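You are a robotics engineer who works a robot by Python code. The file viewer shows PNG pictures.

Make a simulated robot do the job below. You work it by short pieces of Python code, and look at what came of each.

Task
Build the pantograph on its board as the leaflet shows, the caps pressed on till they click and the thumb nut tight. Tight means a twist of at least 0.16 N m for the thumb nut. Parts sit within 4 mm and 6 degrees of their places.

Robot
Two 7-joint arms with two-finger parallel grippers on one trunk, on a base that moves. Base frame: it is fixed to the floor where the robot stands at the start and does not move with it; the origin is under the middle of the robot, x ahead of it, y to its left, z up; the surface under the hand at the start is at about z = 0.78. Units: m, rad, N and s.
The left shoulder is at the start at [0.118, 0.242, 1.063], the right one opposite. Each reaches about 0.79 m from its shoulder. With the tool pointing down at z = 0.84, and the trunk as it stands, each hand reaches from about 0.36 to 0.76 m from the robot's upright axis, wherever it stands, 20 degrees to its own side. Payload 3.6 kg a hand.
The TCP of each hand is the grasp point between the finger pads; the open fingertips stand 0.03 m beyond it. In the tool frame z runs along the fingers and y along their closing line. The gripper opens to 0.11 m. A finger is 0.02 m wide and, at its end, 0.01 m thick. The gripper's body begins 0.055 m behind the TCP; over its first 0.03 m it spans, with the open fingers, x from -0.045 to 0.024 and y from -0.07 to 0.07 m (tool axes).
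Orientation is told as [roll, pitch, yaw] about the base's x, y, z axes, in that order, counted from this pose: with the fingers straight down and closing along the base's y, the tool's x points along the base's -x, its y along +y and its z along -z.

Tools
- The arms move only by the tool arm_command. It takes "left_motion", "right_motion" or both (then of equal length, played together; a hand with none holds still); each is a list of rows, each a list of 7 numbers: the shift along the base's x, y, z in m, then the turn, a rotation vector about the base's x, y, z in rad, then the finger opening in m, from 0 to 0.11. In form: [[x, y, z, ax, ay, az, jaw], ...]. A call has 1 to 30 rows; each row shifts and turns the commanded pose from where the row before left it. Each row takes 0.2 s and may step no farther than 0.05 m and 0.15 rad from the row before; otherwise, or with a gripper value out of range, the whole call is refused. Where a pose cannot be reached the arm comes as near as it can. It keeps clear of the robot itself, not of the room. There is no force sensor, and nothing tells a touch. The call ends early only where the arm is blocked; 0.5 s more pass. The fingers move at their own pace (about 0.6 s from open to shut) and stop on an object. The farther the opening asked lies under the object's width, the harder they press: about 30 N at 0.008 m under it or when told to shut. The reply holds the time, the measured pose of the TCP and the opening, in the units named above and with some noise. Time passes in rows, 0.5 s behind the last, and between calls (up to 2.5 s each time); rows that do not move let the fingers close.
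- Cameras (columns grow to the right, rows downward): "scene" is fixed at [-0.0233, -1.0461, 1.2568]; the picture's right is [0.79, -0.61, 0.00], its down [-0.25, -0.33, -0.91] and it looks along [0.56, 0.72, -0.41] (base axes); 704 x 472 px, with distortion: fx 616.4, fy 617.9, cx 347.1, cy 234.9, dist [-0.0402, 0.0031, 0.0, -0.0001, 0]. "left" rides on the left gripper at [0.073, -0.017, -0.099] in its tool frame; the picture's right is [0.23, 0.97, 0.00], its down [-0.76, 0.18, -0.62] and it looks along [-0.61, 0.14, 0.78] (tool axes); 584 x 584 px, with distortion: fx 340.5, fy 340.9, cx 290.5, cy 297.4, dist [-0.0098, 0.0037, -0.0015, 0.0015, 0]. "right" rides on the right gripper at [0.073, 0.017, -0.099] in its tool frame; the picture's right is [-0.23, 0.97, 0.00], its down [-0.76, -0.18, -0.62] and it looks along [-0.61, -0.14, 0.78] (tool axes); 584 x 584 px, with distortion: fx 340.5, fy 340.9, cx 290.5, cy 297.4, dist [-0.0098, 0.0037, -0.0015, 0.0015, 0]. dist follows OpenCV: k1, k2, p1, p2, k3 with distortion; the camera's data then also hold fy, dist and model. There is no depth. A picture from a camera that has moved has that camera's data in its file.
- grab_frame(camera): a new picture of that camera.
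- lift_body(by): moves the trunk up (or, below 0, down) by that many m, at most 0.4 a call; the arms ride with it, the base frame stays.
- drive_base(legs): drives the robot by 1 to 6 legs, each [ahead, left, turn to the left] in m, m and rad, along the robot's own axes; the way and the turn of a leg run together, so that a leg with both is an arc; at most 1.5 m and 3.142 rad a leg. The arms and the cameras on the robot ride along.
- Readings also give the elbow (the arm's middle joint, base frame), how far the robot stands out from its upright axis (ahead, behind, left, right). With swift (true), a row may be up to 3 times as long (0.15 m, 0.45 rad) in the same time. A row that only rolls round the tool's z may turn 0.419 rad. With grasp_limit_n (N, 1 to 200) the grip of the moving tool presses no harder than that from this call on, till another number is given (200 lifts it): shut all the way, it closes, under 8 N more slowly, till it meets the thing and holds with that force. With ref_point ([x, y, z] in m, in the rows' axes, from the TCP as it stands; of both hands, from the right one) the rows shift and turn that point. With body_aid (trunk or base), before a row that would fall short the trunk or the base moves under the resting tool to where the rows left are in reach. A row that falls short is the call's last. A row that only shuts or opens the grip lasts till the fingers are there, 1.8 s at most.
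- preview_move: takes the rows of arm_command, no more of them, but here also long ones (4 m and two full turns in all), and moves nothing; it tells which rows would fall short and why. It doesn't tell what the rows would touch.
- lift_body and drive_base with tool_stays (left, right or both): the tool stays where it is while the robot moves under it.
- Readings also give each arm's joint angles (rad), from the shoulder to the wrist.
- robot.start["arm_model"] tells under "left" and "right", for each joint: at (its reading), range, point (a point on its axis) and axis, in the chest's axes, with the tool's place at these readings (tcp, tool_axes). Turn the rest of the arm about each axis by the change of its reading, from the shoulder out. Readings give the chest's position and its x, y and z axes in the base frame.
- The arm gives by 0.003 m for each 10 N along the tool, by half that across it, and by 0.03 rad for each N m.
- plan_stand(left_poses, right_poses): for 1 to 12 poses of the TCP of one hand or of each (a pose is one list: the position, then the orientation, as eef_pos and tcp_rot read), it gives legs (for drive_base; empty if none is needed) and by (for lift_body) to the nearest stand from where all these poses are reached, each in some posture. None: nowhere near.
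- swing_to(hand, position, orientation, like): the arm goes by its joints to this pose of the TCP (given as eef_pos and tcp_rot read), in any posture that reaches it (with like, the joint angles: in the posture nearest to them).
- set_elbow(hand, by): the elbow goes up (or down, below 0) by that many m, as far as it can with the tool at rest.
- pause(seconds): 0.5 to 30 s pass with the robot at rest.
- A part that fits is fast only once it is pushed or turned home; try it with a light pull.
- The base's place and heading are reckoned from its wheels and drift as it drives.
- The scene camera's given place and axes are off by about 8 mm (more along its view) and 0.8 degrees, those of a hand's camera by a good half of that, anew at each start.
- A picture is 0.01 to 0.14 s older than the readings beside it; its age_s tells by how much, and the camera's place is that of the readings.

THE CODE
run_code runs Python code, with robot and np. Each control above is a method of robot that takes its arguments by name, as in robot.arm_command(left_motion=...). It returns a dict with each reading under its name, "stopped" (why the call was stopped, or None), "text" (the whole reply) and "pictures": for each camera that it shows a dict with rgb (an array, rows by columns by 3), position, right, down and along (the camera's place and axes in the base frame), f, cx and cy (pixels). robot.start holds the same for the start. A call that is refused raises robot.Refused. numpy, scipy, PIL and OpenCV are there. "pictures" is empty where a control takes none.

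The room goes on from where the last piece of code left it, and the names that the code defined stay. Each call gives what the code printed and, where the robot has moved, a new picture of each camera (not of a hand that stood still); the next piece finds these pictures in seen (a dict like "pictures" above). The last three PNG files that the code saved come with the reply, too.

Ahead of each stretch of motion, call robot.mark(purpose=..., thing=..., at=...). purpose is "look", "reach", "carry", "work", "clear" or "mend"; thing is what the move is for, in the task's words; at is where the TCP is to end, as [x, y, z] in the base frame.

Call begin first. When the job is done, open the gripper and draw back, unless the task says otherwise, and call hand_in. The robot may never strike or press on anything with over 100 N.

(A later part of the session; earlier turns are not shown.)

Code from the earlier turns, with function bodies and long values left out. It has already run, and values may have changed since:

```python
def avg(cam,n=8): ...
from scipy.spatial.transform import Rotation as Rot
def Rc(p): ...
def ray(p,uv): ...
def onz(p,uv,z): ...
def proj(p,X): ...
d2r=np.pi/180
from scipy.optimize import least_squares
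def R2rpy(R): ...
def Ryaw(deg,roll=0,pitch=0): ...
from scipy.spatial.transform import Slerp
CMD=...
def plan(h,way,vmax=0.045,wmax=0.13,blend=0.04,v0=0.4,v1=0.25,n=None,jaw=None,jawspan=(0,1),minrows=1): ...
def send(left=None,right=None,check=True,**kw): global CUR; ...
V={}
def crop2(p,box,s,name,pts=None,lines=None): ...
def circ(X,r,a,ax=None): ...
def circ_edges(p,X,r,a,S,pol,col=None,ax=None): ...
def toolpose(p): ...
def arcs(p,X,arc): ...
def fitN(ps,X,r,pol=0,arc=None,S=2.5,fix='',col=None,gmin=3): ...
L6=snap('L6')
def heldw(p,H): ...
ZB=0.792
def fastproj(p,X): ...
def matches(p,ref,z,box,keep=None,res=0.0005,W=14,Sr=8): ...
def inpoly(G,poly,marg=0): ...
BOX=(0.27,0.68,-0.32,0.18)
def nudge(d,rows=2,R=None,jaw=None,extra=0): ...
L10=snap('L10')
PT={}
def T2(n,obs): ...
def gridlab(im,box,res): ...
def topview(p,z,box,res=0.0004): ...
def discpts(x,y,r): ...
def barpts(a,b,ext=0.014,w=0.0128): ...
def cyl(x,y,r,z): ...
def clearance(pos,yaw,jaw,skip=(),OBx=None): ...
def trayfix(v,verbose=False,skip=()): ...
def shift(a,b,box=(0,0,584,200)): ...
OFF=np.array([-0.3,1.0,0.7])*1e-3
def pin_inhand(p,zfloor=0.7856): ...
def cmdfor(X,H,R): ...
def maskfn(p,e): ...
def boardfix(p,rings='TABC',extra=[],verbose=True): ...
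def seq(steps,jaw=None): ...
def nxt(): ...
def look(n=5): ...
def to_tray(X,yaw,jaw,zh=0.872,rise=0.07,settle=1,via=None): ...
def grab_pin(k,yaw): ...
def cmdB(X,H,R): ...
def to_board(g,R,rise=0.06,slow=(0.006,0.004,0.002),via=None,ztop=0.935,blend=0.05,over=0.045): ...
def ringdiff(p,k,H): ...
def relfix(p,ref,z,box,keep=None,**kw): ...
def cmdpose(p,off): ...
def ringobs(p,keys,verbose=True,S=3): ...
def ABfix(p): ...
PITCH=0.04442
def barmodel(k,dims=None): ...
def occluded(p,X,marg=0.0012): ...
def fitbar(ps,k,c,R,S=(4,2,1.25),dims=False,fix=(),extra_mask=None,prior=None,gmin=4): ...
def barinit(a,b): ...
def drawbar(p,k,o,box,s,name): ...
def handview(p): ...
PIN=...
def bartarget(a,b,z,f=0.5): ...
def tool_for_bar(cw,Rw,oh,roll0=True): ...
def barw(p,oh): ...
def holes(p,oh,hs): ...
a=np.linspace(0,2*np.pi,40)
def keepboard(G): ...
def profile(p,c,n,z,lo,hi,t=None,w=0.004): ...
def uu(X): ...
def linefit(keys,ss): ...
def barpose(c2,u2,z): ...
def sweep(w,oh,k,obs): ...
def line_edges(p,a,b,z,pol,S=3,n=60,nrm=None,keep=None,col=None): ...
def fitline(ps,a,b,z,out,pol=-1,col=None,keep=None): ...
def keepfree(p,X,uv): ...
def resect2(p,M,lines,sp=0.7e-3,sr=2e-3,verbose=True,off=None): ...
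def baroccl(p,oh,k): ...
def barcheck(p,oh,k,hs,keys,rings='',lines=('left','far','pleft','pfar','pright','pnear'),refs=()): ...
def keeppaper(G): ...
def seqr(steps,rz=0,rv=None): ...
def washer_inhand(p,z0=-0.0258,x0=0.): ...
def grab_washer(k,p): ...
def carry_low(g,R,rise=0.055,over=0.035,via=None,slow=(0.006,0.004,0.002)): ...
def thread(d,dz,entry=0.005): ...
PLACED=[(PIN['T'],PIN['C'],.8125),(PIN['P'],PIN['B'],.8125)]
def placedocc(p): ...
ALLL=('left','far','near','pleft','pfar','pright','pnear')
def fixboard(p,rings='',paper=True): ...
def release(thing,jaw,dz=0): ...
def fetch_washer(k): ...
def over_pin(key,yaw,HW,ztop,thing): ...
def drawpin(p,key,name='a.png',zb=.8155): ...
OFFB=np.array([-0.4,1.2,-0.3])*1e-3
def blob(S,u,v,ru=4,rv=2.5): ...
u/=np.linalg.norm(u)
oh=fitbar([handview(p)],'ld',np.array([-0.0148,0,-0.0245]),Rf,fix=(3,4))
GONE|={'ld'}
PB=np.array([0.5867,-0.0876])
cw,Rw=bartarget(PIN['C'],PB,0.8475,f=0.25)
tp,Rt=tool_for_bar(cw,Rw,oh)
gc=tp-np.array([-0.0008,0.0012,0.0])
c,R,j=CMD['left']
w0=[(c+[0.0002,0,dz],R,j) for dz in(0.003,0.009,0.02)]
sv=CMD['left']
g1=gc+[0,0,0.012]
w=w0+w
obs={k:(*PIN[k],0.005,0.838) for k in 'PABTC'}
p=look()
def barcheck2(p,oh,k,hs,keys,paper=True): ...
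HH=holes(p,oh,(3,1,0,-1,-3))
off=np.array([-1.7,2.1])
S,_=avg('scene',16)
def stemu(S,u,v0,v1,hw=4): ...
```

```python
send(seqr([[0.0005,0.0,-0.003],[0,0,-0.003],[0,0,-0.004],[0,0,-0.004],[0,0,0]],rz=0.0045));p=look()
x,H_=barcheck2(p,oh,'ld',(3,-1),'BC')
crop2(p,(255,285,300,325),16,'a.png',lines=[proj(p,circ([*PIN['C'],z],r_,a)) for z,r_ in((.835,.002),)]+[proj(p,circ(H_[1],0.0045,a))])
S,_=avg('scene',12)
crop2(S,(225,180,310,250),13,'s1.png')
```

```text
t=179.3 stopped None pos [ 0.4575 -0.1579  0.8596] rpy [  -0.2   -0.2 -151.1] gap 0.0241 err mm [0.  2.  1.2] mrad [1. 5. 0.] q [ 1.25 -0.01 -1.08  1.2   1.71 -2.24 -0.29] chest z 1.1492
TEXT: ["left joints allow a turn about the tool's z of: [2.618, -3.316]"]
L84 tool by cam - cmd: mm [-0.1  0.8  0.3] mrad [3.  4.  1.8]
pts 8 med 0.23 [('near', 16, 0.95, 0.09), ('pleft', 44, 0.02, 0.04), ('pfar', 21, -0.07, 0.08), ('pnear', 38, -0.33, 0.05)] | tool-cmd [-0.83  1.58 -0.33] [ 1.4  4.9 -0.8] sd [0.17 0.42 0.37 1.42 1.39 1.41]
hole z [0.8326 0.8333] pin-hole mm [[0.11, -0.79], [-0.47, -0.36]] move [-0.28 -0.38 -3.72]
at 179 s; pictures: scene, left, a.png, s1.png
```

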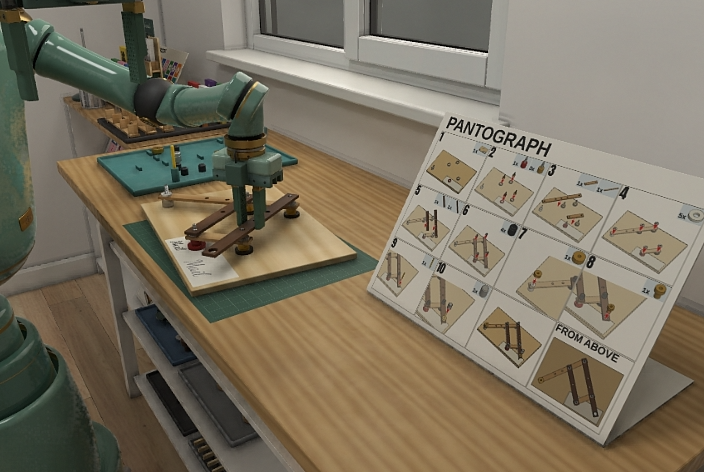

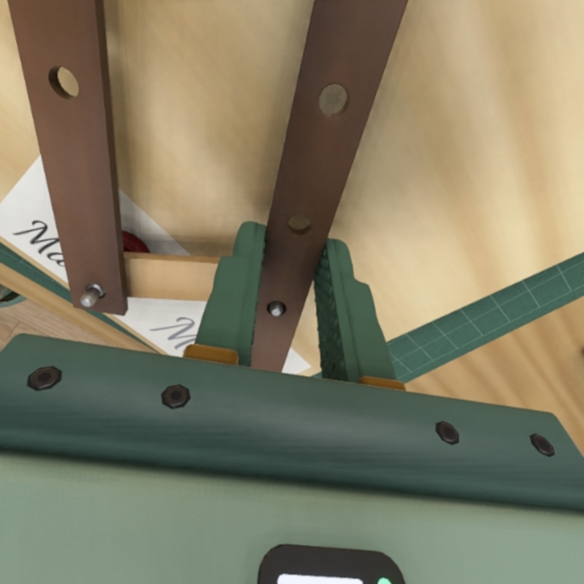

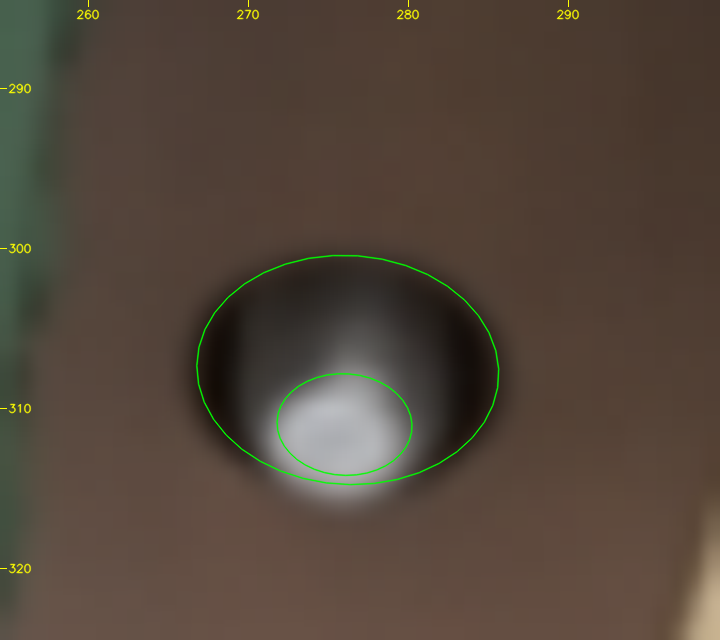

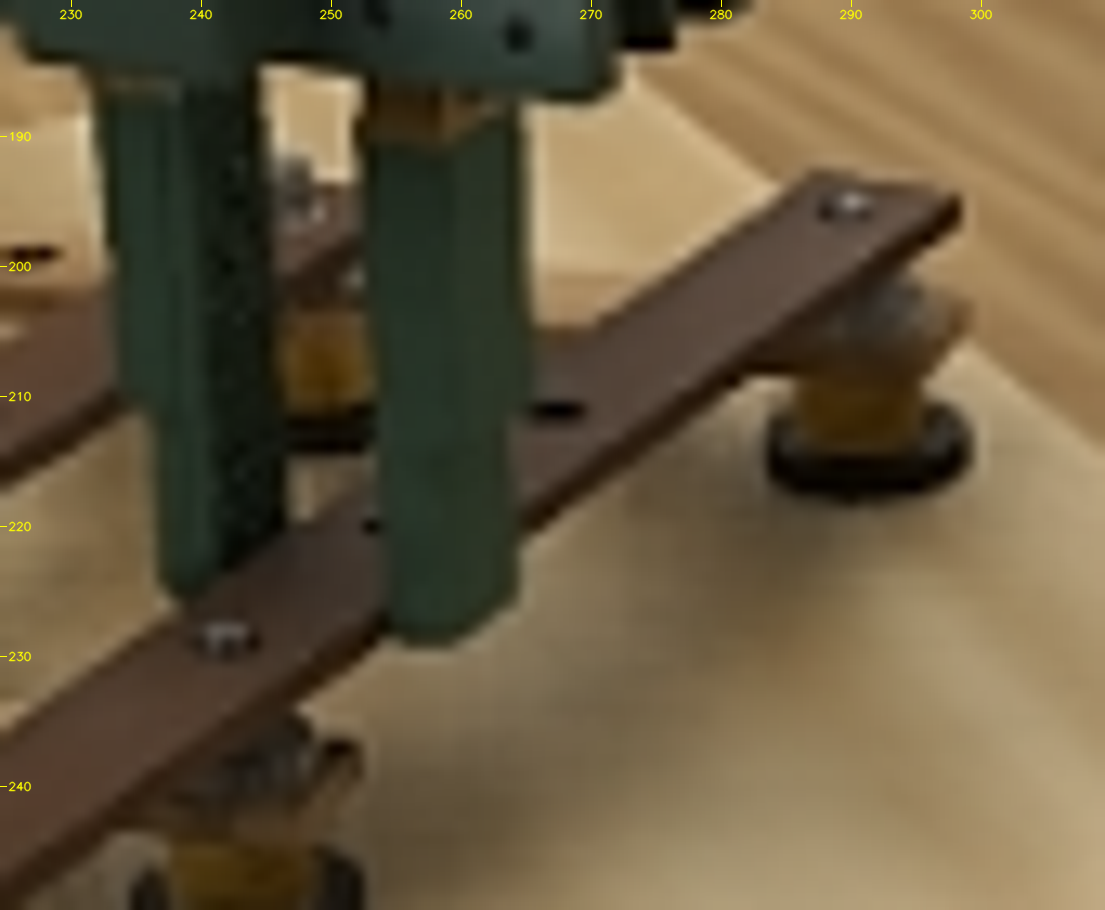

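```python
send(seqr([[-0.0003,-0.0004,-0.0015],[0,0,-0.002],[0,0,-0.002],[0,0,-0.002],[0,0,0]],rz=-0.002));p=look()
x,H_=barcheck2(p,oh,'ld',(3,-1),'BC')
crop2(p,(255,285,300,335),14,'a.png',lines=[proj(p,circ([*PIN['C'],z],r_,a)) for z,r_ in((.835,.002),)]+[proj(p,circ(H_[1],0.0045,a))])
S,_=avg('scene',12)
crop2(S,(185,180,310,265),9,'s1.png')
```

```text
t=180.5 stopped None pos [ 0.4565 -0.1594  0.8515] rpy [  -0.2   -0.1 -151.1] gap 0.0241 err mm [-0.7  0.9  0.6] mrad [2. 3. 2.] q [ 1.24 -0.02 -1.08  1.18  1.68 -2.22 -0.31] chest z 1.1492
TEXT: ["left joints allow a turn about the tool's z of: [2.618, -3.316]"]
L85 tool by cam - cmd: mm [ 0.2 -0.1  0.6] mrad [2.8 1.8 3.2]
pts 6 med 0.20 [('near', 8, 0.87, 0.17), ('pleft', 20, 0.02, 0.04), ('pfar', 22, -0.03, 0.07), ('pnear', 25, -0.23, 0.17)] | tool-cmd [-0.45  1.03  0.3 ] [-0.4  3.5  0.6] sd [0.18 0.45 0.46 1.78 1.59 1.57]
hole z [0.8258 0.8264] pin-hole mm [[-0.05, 0.28], [-0.57, 0.62]] move [-0.4   0.61 -3.12]
at 181 s; pictures: scene, left, a.png, s1.png
```

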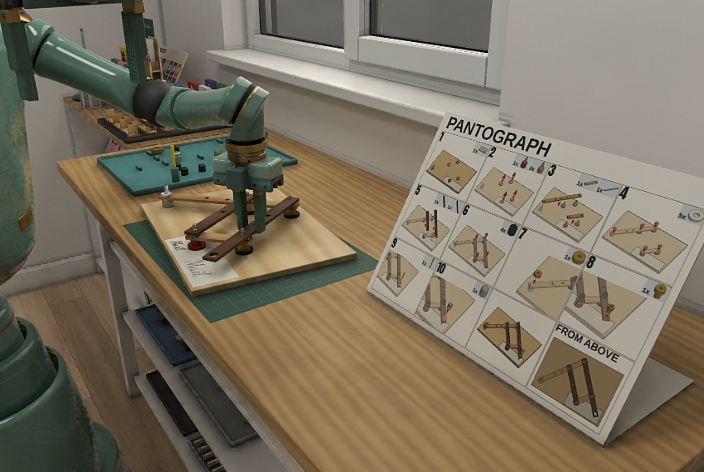

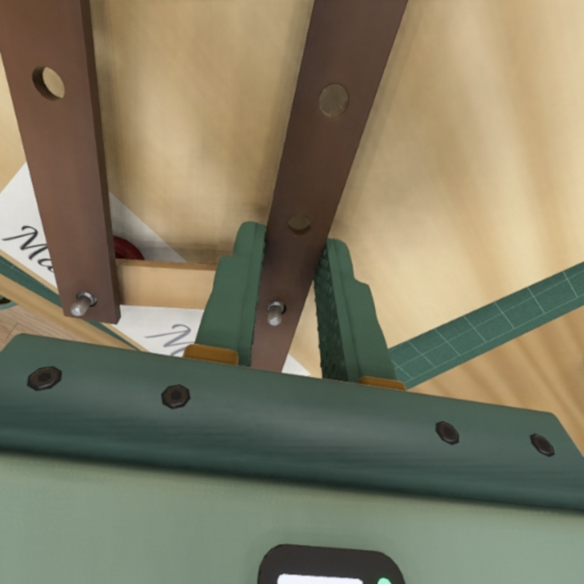

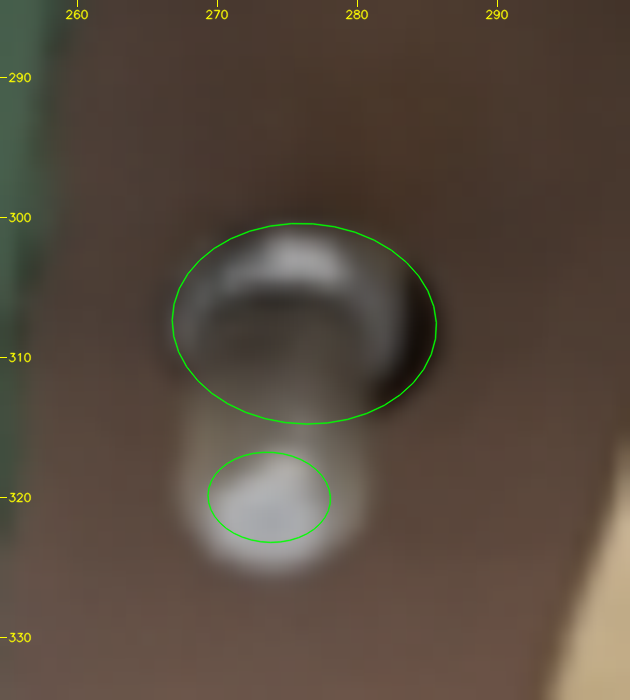

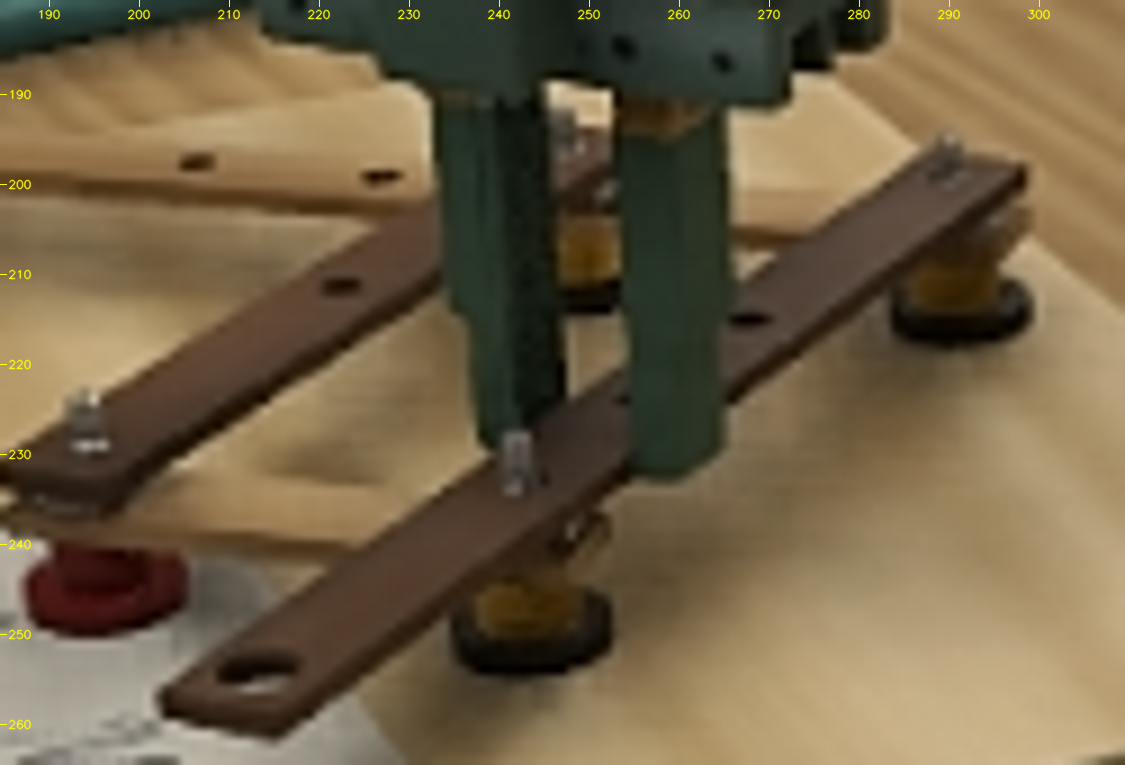

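```python
p=release('long dark bar',0.038);pr=p
PLACED.append((np.array(PIN['B']),np.array(PIN['C'])+(np.array(PIN['C'])-PIN['B'])*0.5,0.8225))
def pathclear(w,skip=()):
    pts=[tuple(CMD['left'])]+list(w);best=(1e9,None)
    for i in range(len(pts)-1):
        for f in(0.25,.5,.75,1):
            pos=pts[i][0]*(1-f)+pts[i+1][0]*f;q=pts[i if f<.5 else i+1]
            c_=clearance(pos+OFF,R2rpy(q[1])[2]/d2r,q[2],skip)
            if c_[0]<best[0]:best=(c_[0],c_[1],i)
    return best
def to_tray2(X,yaw,jaw,zh,via=(0.575,0.17,0.945),rise=0.07,over=(0.012,-0.006,0.075)):
    c,R,j=CMD['left'];y0=R2rpy(R)[2]/d2r;y0=y0-360 if y0>60 else y0;g=np.r_[X[:2],zh]-OFF
    way=[(c+[0,0,rise],R),(np.array(via),Ryaw(0.45*y0+0.55*yaw)),(g+over,Ryaw(yaw)),(g,Ryaw(yaw))]
    w=plan('left',way,blend=0.05,jaw=jaw,jawspan=(0.25,0.7));return w+[w[-1]]
print(PT['cap1'],PT['cap2'],PT['cap3'],PT['cap4'])
w=to_tray2(PT['cap1']+[0.001,0,0],-136,0.032,0.846)
print(len(w),pathclear(w),clearance(np.r_[PT['cap1'][:2],0.8216],-136,0.032,skip=('cap1',)))
assert pathclear(w)[0]>9
robot.mark(purpose='reach',thing='black cap',at=[*PT['cap1'][:2],0.8216])
send(w);p=look()
S,_=avg('scene',12)
crop2(S,(150,175,310,270),7,'s1.png')
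```

```text
t=181.1 stopped None pos [ 0.456  -0.1593  0.851 ] rpy [  -0.2   -0.1 -151.1] gap 0.038 err mm [-1.2  1.   0.1] mrad [2. 3. 2.] q [ 1.24 -0.02 -1.09  1.19  1.68 -2.22 -0.31] chest z 1.1492
TEXT: ["left joints allow a turn about the tool's z of: [2.618, -3.316]"]
L86 tool by cam - cmd: mm [-0.3  0.   0. ] mrad [3.2 1.9 3.2]
[0.5421 0.3048 0.804 ] [0.5868 0.3014 0.804 ] [0.5453 0.3497 0.804 ] [0.6083 0.4988 0.8041]
16 (np.float64(13.5), 'cap1', 14) (np.float64(6.6), 'pencil')
t=184.8 stopped None pos [0.5424 0.3053 0.8476] rpy [   0.1   -0.3 -136.4] gap 0.0321 err mm [-1.   1.5  2.3] mrad [-5.  2. -6.] q [ 0.51  1.48 -0.63  2.07  1.82 -1.59 -0.81] chest z 1.1474
TEXT: ["left joints allow a turn about the tool's z of: [2.094, -3.665]"]
L87 tool by cam - cmd: mm [-0.3  2.   1.6] mrad [-4.9  2.1 -4.6]
at 185 s; pictures: scene, left, s1.png
```

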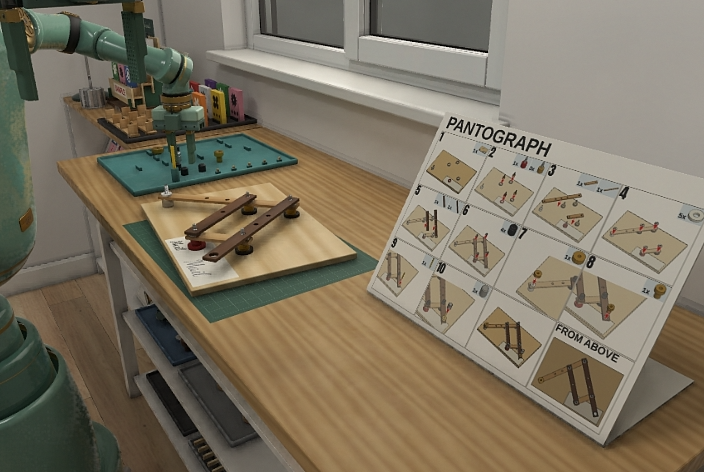

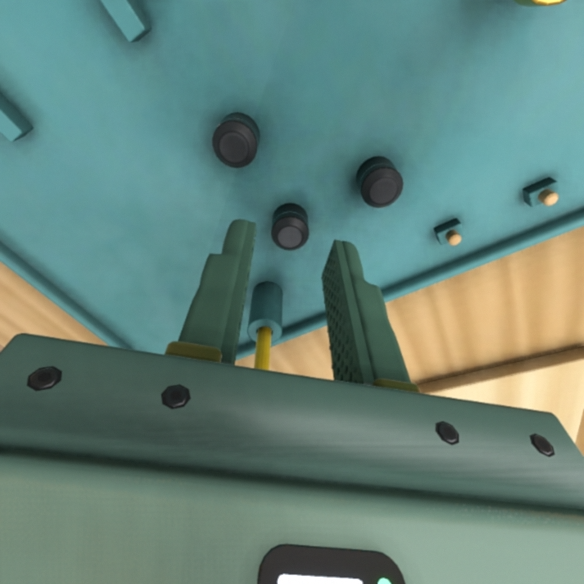

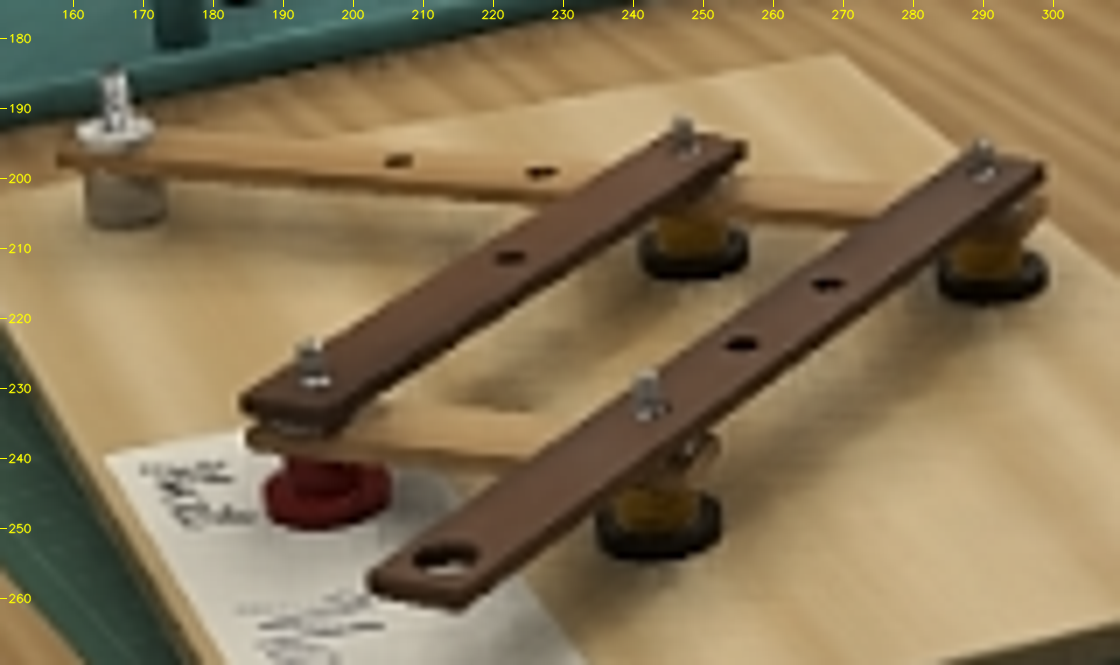

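```python
uB=(PIN['B']-np.array(PIN['C']));uB/=np.linalg.norm(uB)
for hh,uv in((1,(267.8,215.1)),(0,(255.6,223.7))):
    b=blob(S,*uv);print('ld',hh,b-proj(S,np.r_[np.array(PIN['C'])+uB*PITCH*(hh+1),.8255]))
b=blob(S,222.4,211.3);print('sd mid',b-proj(S,np.r_[(np.array(PIN['A'])+PIN['T'])/2,.8255]))
for hh,uv in((2,(206.3,197.5)),(3,(226.8,199.1))):
    b=blob(S,*uv);print('ll',b-proj(S,np.r_[np.array(PIN['P'])+u*PITCH*hh,.8155]))
O_=np.array([-0.0006,0.0016,0.0014]);cmdpose(p,O_)
L=[]
for k in('cap1','cap2','cap3'):
    X0=onz(p,{'cap1':(289,235),'cap2':(381,190),'cap3':(234.5,146.5)}[k],0.804)
    q=fitN([p],X0,0.0056,pol=0,S=2,fix='z');print(k,q['X'],q['r'],q['rms'],(q['X']-PT[k])*1e3);PT[k+'n']=q['X']
    L+=[proj(p,circ(q['X'],q['r'],a)),proj(p,circ(q['X']-[0,0,0.0184],0.0092,a)),proj(p,circ(q['X']-[0,0,0.0035],0.0092,a))]
crop2(p,(200,100,420,370),4,'a.png')
crop2(p,(200,100,420,260),5,'b.png',lines=L)
```

```text
ld 1 [-1.6825  1.5901]
ld 0 [-1.3141  1.3362]
sd mid [-2.0871  1.8804]
ll [-2.6235  2.2147]
ll [-2.7473  2.1566]
cap1 [0.5422 0.3052 0.804 ] 0.005479546560289044 0.08641974165316334 [0.0875 0.3998 0.    ]
cap2 [0.5876 0.302  0.804 ] 0.0055511696669795 0.27766776710407737 [0.8082 0.6078 0.    ]
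cap3 [0.5453 0.3504 0.804 ] 0.005524221884650611 0.09424176242901365 [-0.012   0.7191  0.    ]
at 185 s; pictures: a.png, b.png
```

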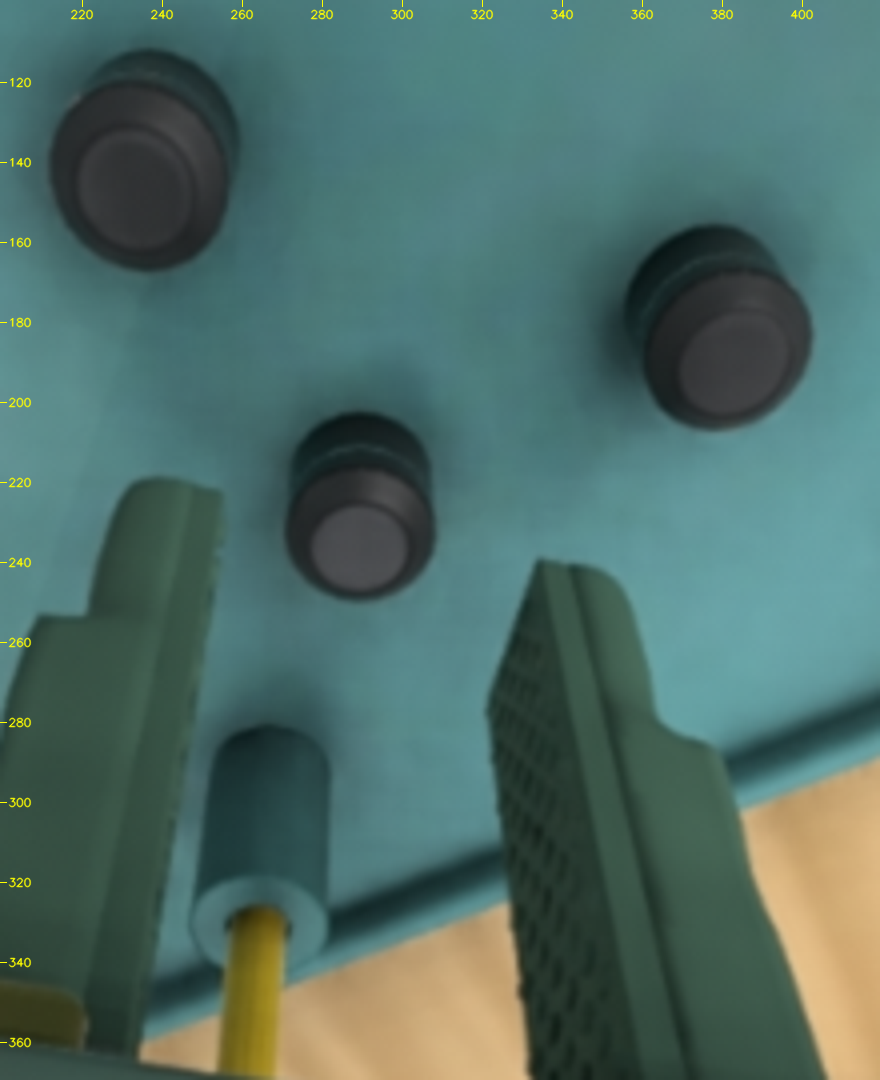

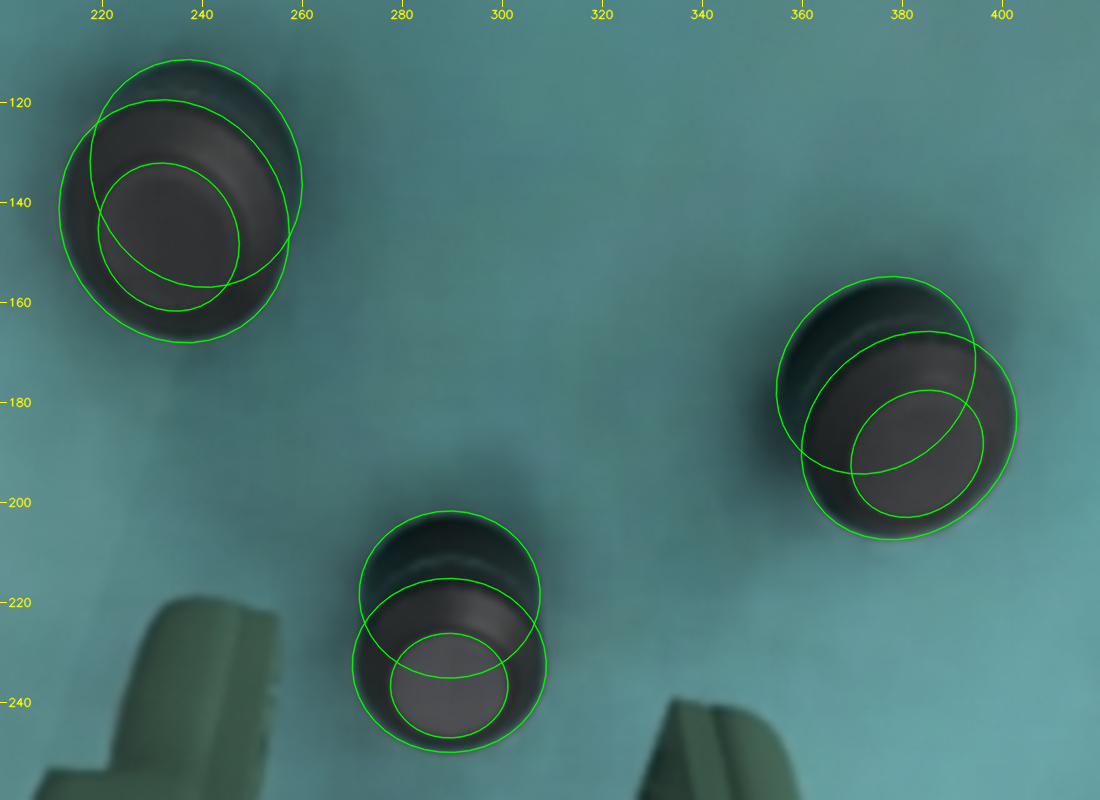

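```python
print('holder top',onz(p,(264.5,330),0.8175),onz(p,(264.5,330),0.82))
def pick(X,z,O_,jaw,close,R=None):
    c,R0_,j=CMD['left'];R=R0_ if R is None else R;gc=np.r_[X[:2],z]-O_
    w=plan('left',[(gc+[0,0,0.008],R),(gc,R)],vmax=0.016,blend=0.004,v1=0.2,jaw=jaw,jawspan=(0,0.7));w+=[(gc,R,close)]*2
    send(w);return look()
def capH(p,H0=(0,0,-0.017),name='a.png',box=(235,195,355,325)):
    h=handview(p);q=fitN([h],np.array(H0),0.0055,pol=0,S=3,fix='z');X=q['X']
    print('cap in hand',np.round(X*1e3,2),'r %.2f rms %.2f'%(q['r']*1e3,q['rms']))
    crop2(h,box,8,name,lines=[proj(h,circ(X,q['r'],a)),proj(h,circ(X-[0,0,0.018],0.009,a)),proj(h,circ(X-[0,0,0.0035],0.009,a))]);return X
p=pick(PT['cap1n'],0.8208,np.array([-0.0006,0.0015,0.0011]),0.028,0.009)
HC=capH(p,(0,0,-0.0168))
```

```text
holder top [0.5055 0.2726 0.8175] [0.507  0.2745 0.82  ]
t=186.3 stopped None pos [0.5417 0.3037 0.8211] rpy [   0.     0.1 -136.4] gap 0.0173 err mm [-1.1  0.   1.4] mrad [ 1. -1. -6.] q [ 0.48  1.44 -0.66  2.04  1.74 -1.56 -0.82] chest z 1.1474
TEXT: ["left joints allow a turn about the tool's z of: [2.094, -3.84]"]
L88 tool by cam - cmd: mm [-1.3  1.8  0.6] mrad [ 1.6 -0.3 -6.2]
cap in hand [  0.5    0.23 -16.8 ] r 5.93 rms 0.28
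at 186 s; pictures: scene, left, a.png
```

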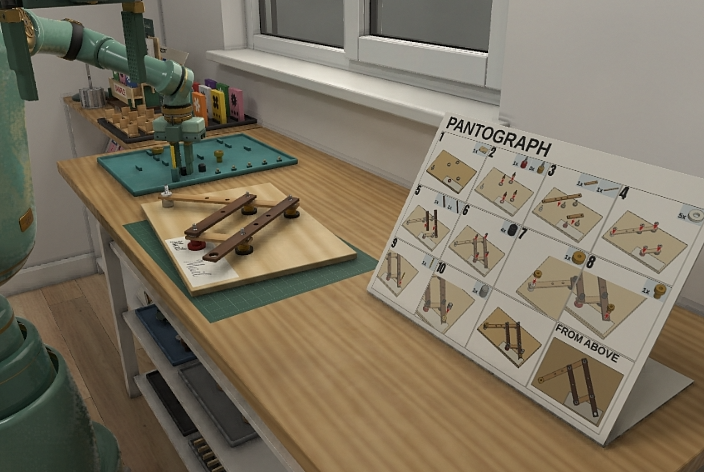

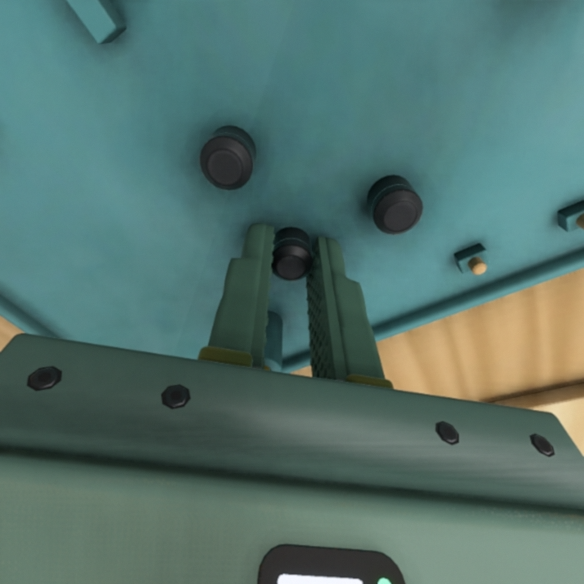

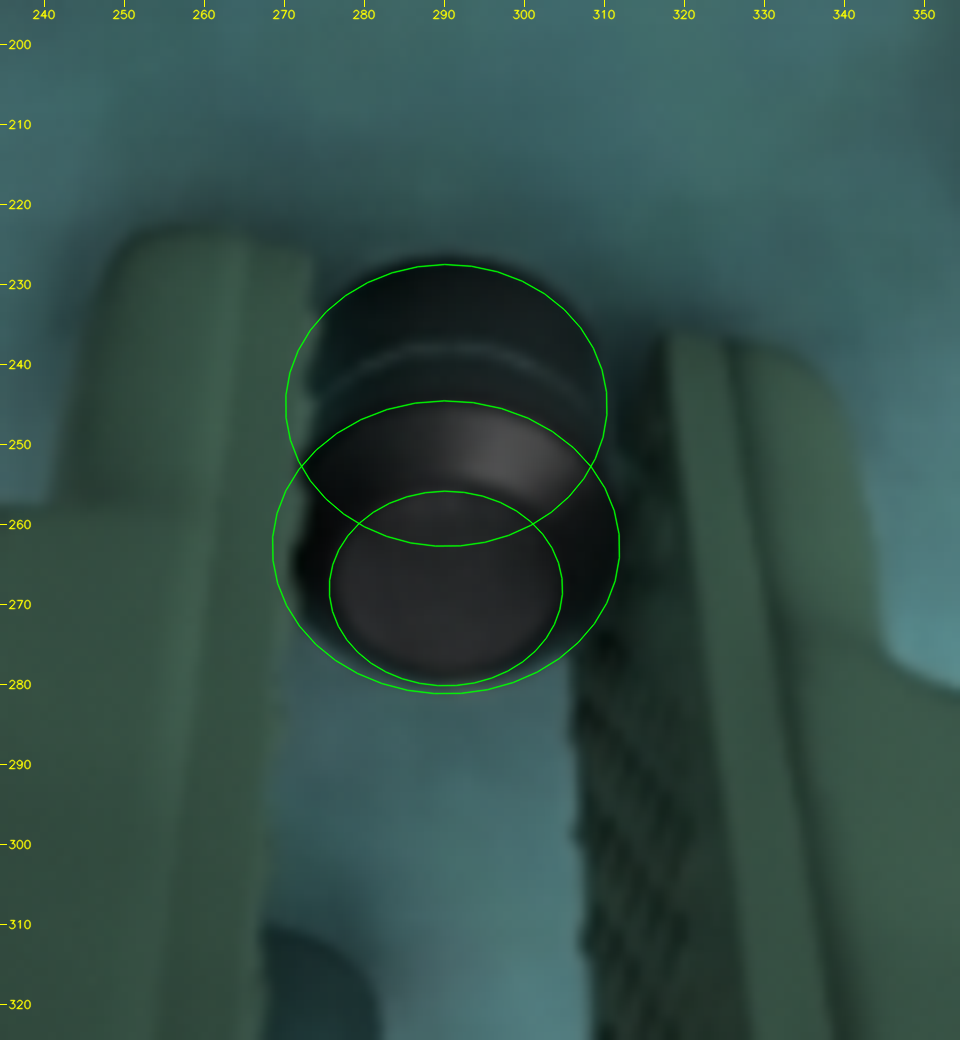

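```python
cmdpose(p,np.array([-0.0008,0.0015,0.0011]))
CAPD=np.array([0.009,0.018,0.0035])
def fitcap(ps,X,free='xy',near=(-60,60),far=(120,240),S=(3,1.5,1.25),D=None):
    X=np.array(X,float);D=np.array(CAPD if D is None else D);names='xyzrhc'
    for it,s in enumerate(S):
        E=[]
        for p in ps:
            for w_,arc in((1,near),(2,far)):
                Xc=X-[0,0,D[w_]];e,g,ok,n=circ_edges(p,Xc,D[0],arcs(p,Xc,arc),s,1);ok&=g>2.5
                if ok.sum():E.append((p,w_,ray(p,e[ok])))
        x0=np.r_[X,D]*1e3;fr=[names.index(c) for c in free]
        def f(y):
            x=x0.copy();x[fr]=y;x*=1e-3;out=[]
            for p,w_,d in E:
                o=p['position'];P_=o+d*((x[2]-x[3+w_]-o[2])/d[:,2])[:,None];out.append((np.linalg.norm(P_[:,:2]-x[:2],axis=1)-x[3])*340/np.linalg.norm(o-x[:3]))
            return np.concatenate(out)
        o=least_squares(f,x0[fr],loss='cauchy',f_scale=0.3 if it else 0.7);x=x0.copy();x[fr]=o.x;X=x[:3]*1e-3;D=x[3:]*1e-3
    print('cap',np.round(X*1e3,2),np.round(D*1e3,2),'rms %.2f'%(np.median(np.abs(o.fun))*1.48),len(o.fun));return X,D
for v in('L87','L88'):
    for k in('cap1','cap2','cap3'):
        if v=='L88' and k=='cap1':continue
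        fitcap([V[v]],PT[k+'n'],'xyrh',near=(-80,80),far=(100,260))
```

```text
cap [542.23 305.01 804.  ] [ 8.95 18.21  3.5 ] rms 0.09 82
cap [587.66 301.93 804.  ] [ 9.03 17.78  3.5 ] rms 0.12 82
cap [545.45 350.49 804.  ] [ 9.07 17.22  3.5 ] rms 0.10 82
cap [587.49 302.11 804.  ] [ 8.99 17.97  3.5 ] rms 0.11 80
cap [545.29 350.68 804.  ] [ 9.02 17.64  3.5 ] rms 0.11 81
at 186 s; pictures: none, as the robot has not moved
```

```python
def capH(p,H0=(0,0,-0.0168),name='a.png',box=(235,195,355,325)):
    h=handview(p);X,_=fitcap([h],H0,'xy',near=(-50,55),far=(150,215))
    crop2(h,box,8,name,lines=[proj(h,circ(X,0.0055,a)),proj(h,circ(X-[0,0,0.018],0.009,a)),proj(h,circ(X-[0,0,0.0035],0.009,a))]);return X
HC=capH(p,(0,0,-0.0169));pgrip=p
GONE.add('cap1')
def cap_to(key,yaw,HC,zb=0.863,via=(0.59,0.17,0.93),rise=0.06):
    R=Ryaw(yaw);g=cmdB([*PIN[key],zb+0.018],HC,R);c,R0_,j=CMD['left'];sl=Slerp([0,1],Rot.from_matrix([R0_,R]))
    w=plan('left',[(c+[0.004,0,rise],R0_),(np.array(via),sl(0.4).as_matrix()),(g+[0,0,0.035],R),(g,R)],blend=0.04,v0=0.3,v1=0.15)
    return w+[w[-1]]
w=cap_to('B',-140,HC,rise=0.085,via=(0.59,0.19,0.94))
print(len(w),[ (np.round(x_[0],3).tolist(),clearance(x_[0],R2rpy(x_[1])[2]/d2r,0.018)) for x_ in w[:9]])
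```

```text
cap [  0.     0.29 -16.9 ] [ 9.  18.   3.5] rms 0.15 43
14 [([0.544, 0.304, 0.843], (np.float64(15.8), 'cap2')), ([0.547, 0.301, 0.885], (np.float64(35.1), 'pencil')), ([0.559, 0.272, 0.914], (np.float64(32.4), 'pencil')), ([0.574, 0.232, 0.927], (np.float64(59.0), 'pencil')), ([0.586, 0.19, 0.937], (np.float64(97.1), 'pencil')), ([0.59, 0.145, 0.939], (np.float64(131.3), 'rim')), ([0.589, 0.1, 0.938], (np.float64(159.0), 'rim')), ([0.589, 0.056, 0.937], (np.float64(193.2), 'rim')), ([0.588, 0.011, 0.936], (np.float64(228.2), 'pencil'))]
at 186 s; pictures: a.png
```

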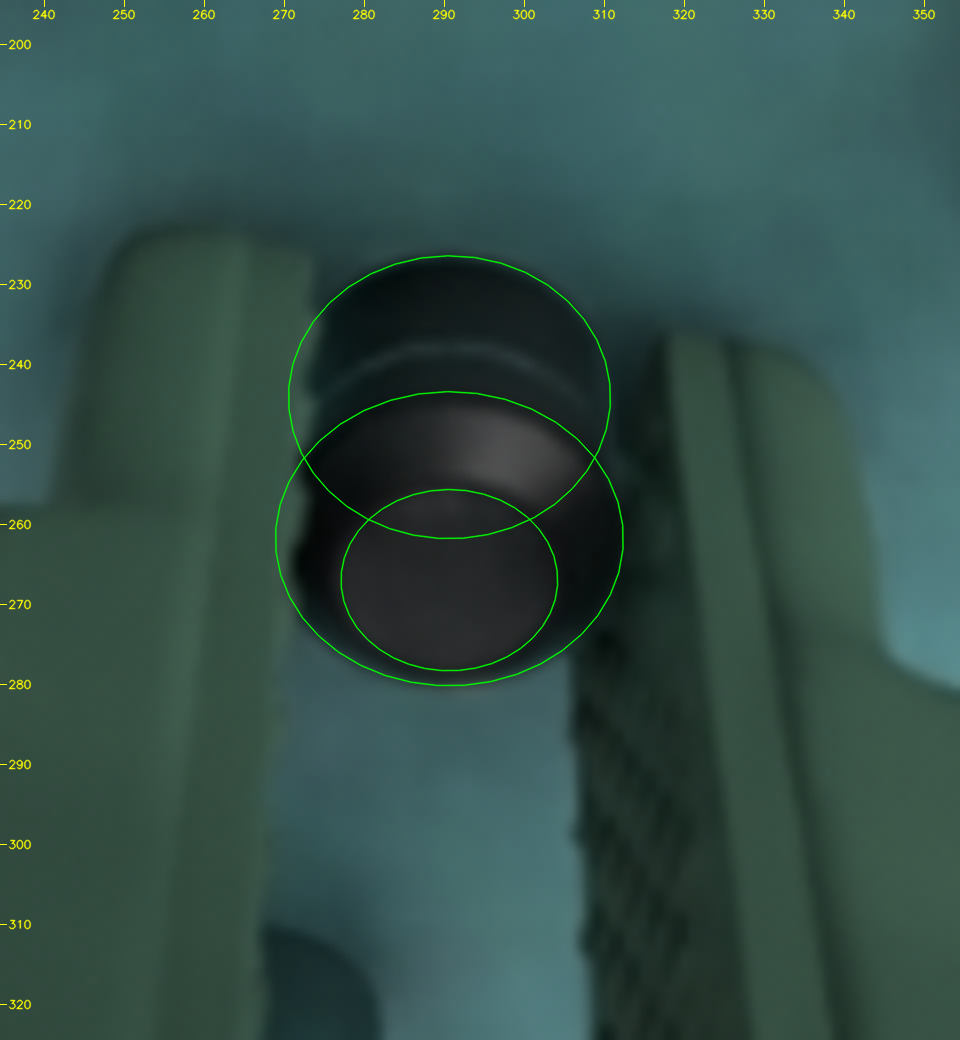

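```python
robot.mark(purpose='carry',thing='black cap',at=[*PIN['B'],0.861])
send(w);p=look();p1=p
print('cap shift',shift(pgrip,p,(275,240,308,276)))
fixboard(p)
def drawpin2(p,X,name='b.png',box=(235,160,355,290),extra=()):
    return crop2(p,box,8,name,lines=[proj(p,circ([*X[:2],z],r_,a)) for z,r_ in((.8255,.0045),(.835,.002))]+list(extra))
drawpin2(p,PIN['B']);
```

```text
t=189.3 stopped None pos [ 0.5861 -0.0884  0.8985] rpy [   0.    -0.1 -139.7] gap 0.0173 err mm [-0.8  0.2  0.3] mrad [-1.  2.  4.] q [ 1.33  0.17 -0.92  1.09  1.76 -2.31 -0.37] chest z 1.1479
TEXT: ["left joints allow a turn about the tool's z of: [2.618, -3.491]"]
L89 tool by cam - cmd: mm [-0.8  0.8  0.9] mrad [-0.8  2.3  3.8]
cap shift [-0.8361  0.3071]
pts 0 med 0.00 [('far', 80, -0.01, 0.09), ('near', 6, 0.49, 0.04), ('pleft', 100, -0.01, 0.07), ('pfar', 15, 0.01, 0.11), ('pnear', 7, -0.39, 0.03)] | tool-cmd [-0.49  1.05  0.48] [0.2 4.6 2.5] sd [0.32 0.33 0.44 1.51 1.53 0.54]
at 189 s; pictures: scene, left, b.png
```

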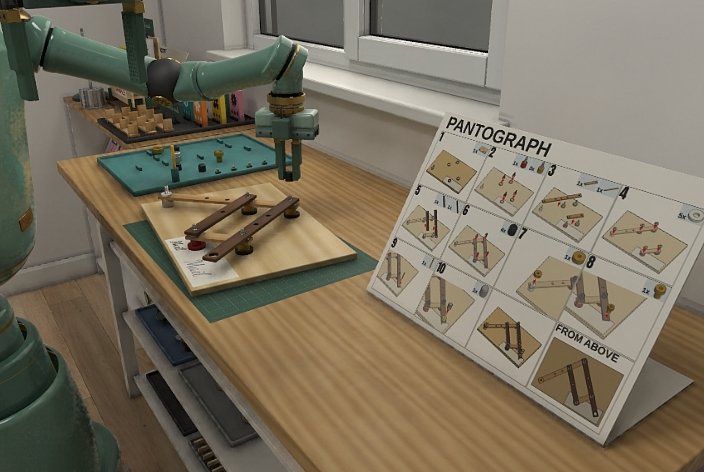

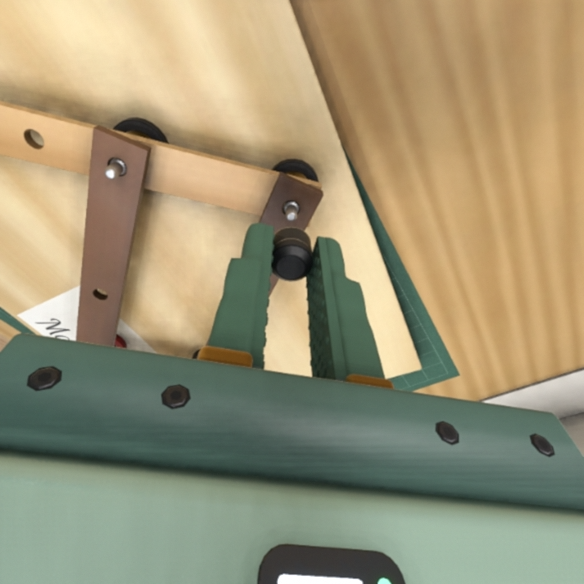

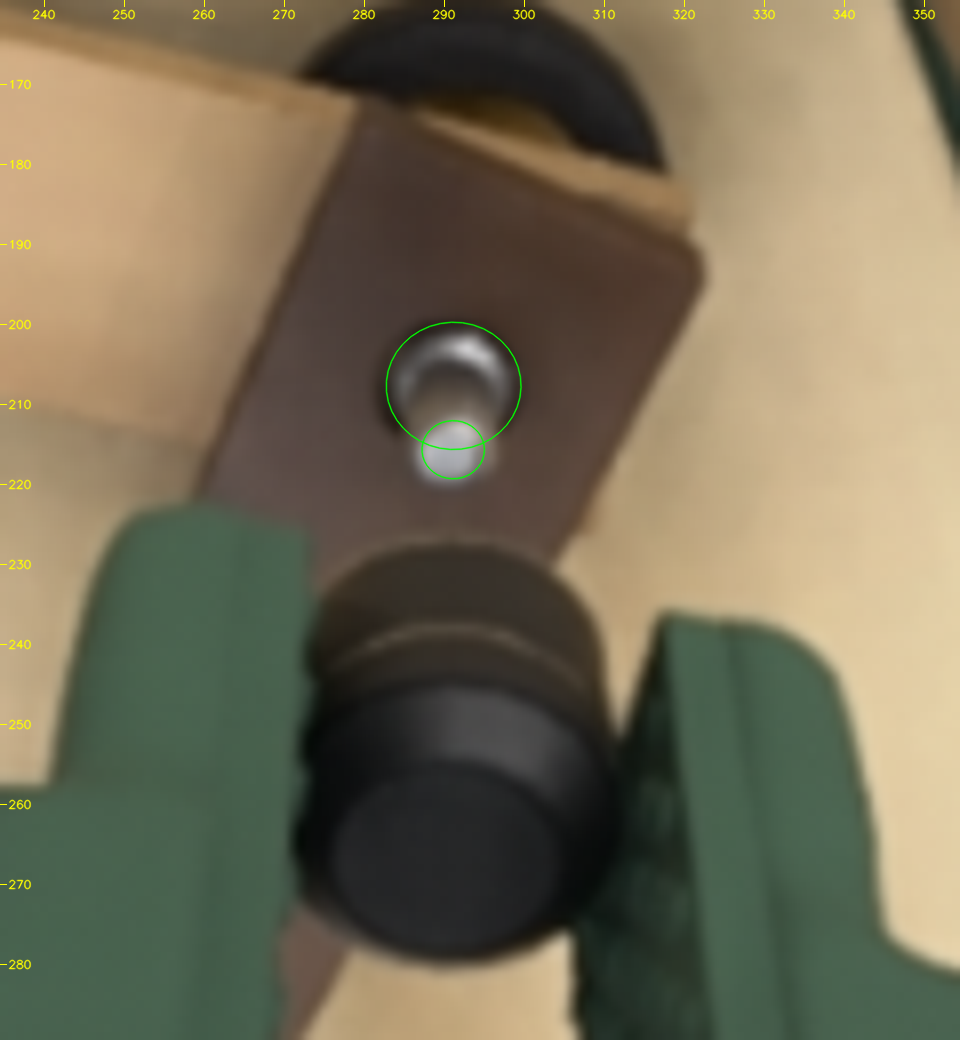

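```python
def tip(p,key,uv=None):
    X0=np.r_[PIN[key],0.835] if uv is None else onz(p,uv,0.835)
    q=fitN([p],X0,0.0021,pol=-1,S=2,fix='z');print(key,'tip',np.round(q['X']*1e3,2),'r %.2f rms %.2f'%(q['r']*1e3,q['rms']),'vs PIN',np.round((q['X'][:2]-PIN[key])*1e3,2));return q['X']
TB=tip(p,'B');TA=tip(p,'A')
def capb(p,HC): return heldw(p,HC-[0,0,0.018])
cb=capb(p,HC);print('cap bottom',cb,'tip-cap',(TB-cb)*1e3)
d=TB-cb
assert np.linalg.norm(d[:2])<0.002
dz=cb[2]-0.837
send(seq([[d[0],d[1],-dz*0.35],[0,0,-dz*0.35],[0,0,-dz*0.2],[0,0,-dz*0.1],[0,0,0]]));p=look();p2=p
fixboard(p);cb=capb(p,HC);print('cap bottom',cb,'tip-cap',(TB-cb)*1e3);TA2=tip(p,'A')
drawpin2(p,TB);
```

```text
B tip [586.14 -87.64 835.  ] r 1.81 rms 0.14 vs PIN [-0.56 -0.04]
A tip [529.94 -18.96 835.  ] r 1.81 rms 0.10 vs PIN [-0.56 -0.36]
cap bottom [ 0.5864 -0.0877  0.8638] tip-cap [ -0.3065   0.1017 -28.7821]
t=190.4 stopped None pos [ 0.5844 -0.0874  0.8724] rpy [  -0.1   -0.1 -139.9] gap 0.0173 err mm [-2.2  1.1  1. ] mrad [0. 3. 2.] q [ 1.29  0.16 -0.92  1.07  1.68 -2.24 -0.44] chest z 1.1479
TEXT: ["left joints allow a turn about the tool's z of: [2.443, -3.491]"]
L90 tool by cam - cmd: mm [0.2 2.4 0. ] mrad [-1.5  1.7  3.4]
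pts 0 med 0.00 [('far', 80, -0.01, 0.1), ('pleft', 40, 0.0, 0.05)] | tool-cmd [-1.14  1.6  -0.37] [-1.4  2.6  1.6] sd [0.37 0.41 0.66 1.81 1.89 0.51]
cap bottom [ 0.5856 -0.0871  0.8361] tip-cap [ 0.5746 -0.4916 -1.1488]
A tip [530.82 -18.89 835.  ] r 2.35 rms 0.36 vs PIN [ 0.32 -0.29]
at 190 s; pictures: scene, left, b.png
```

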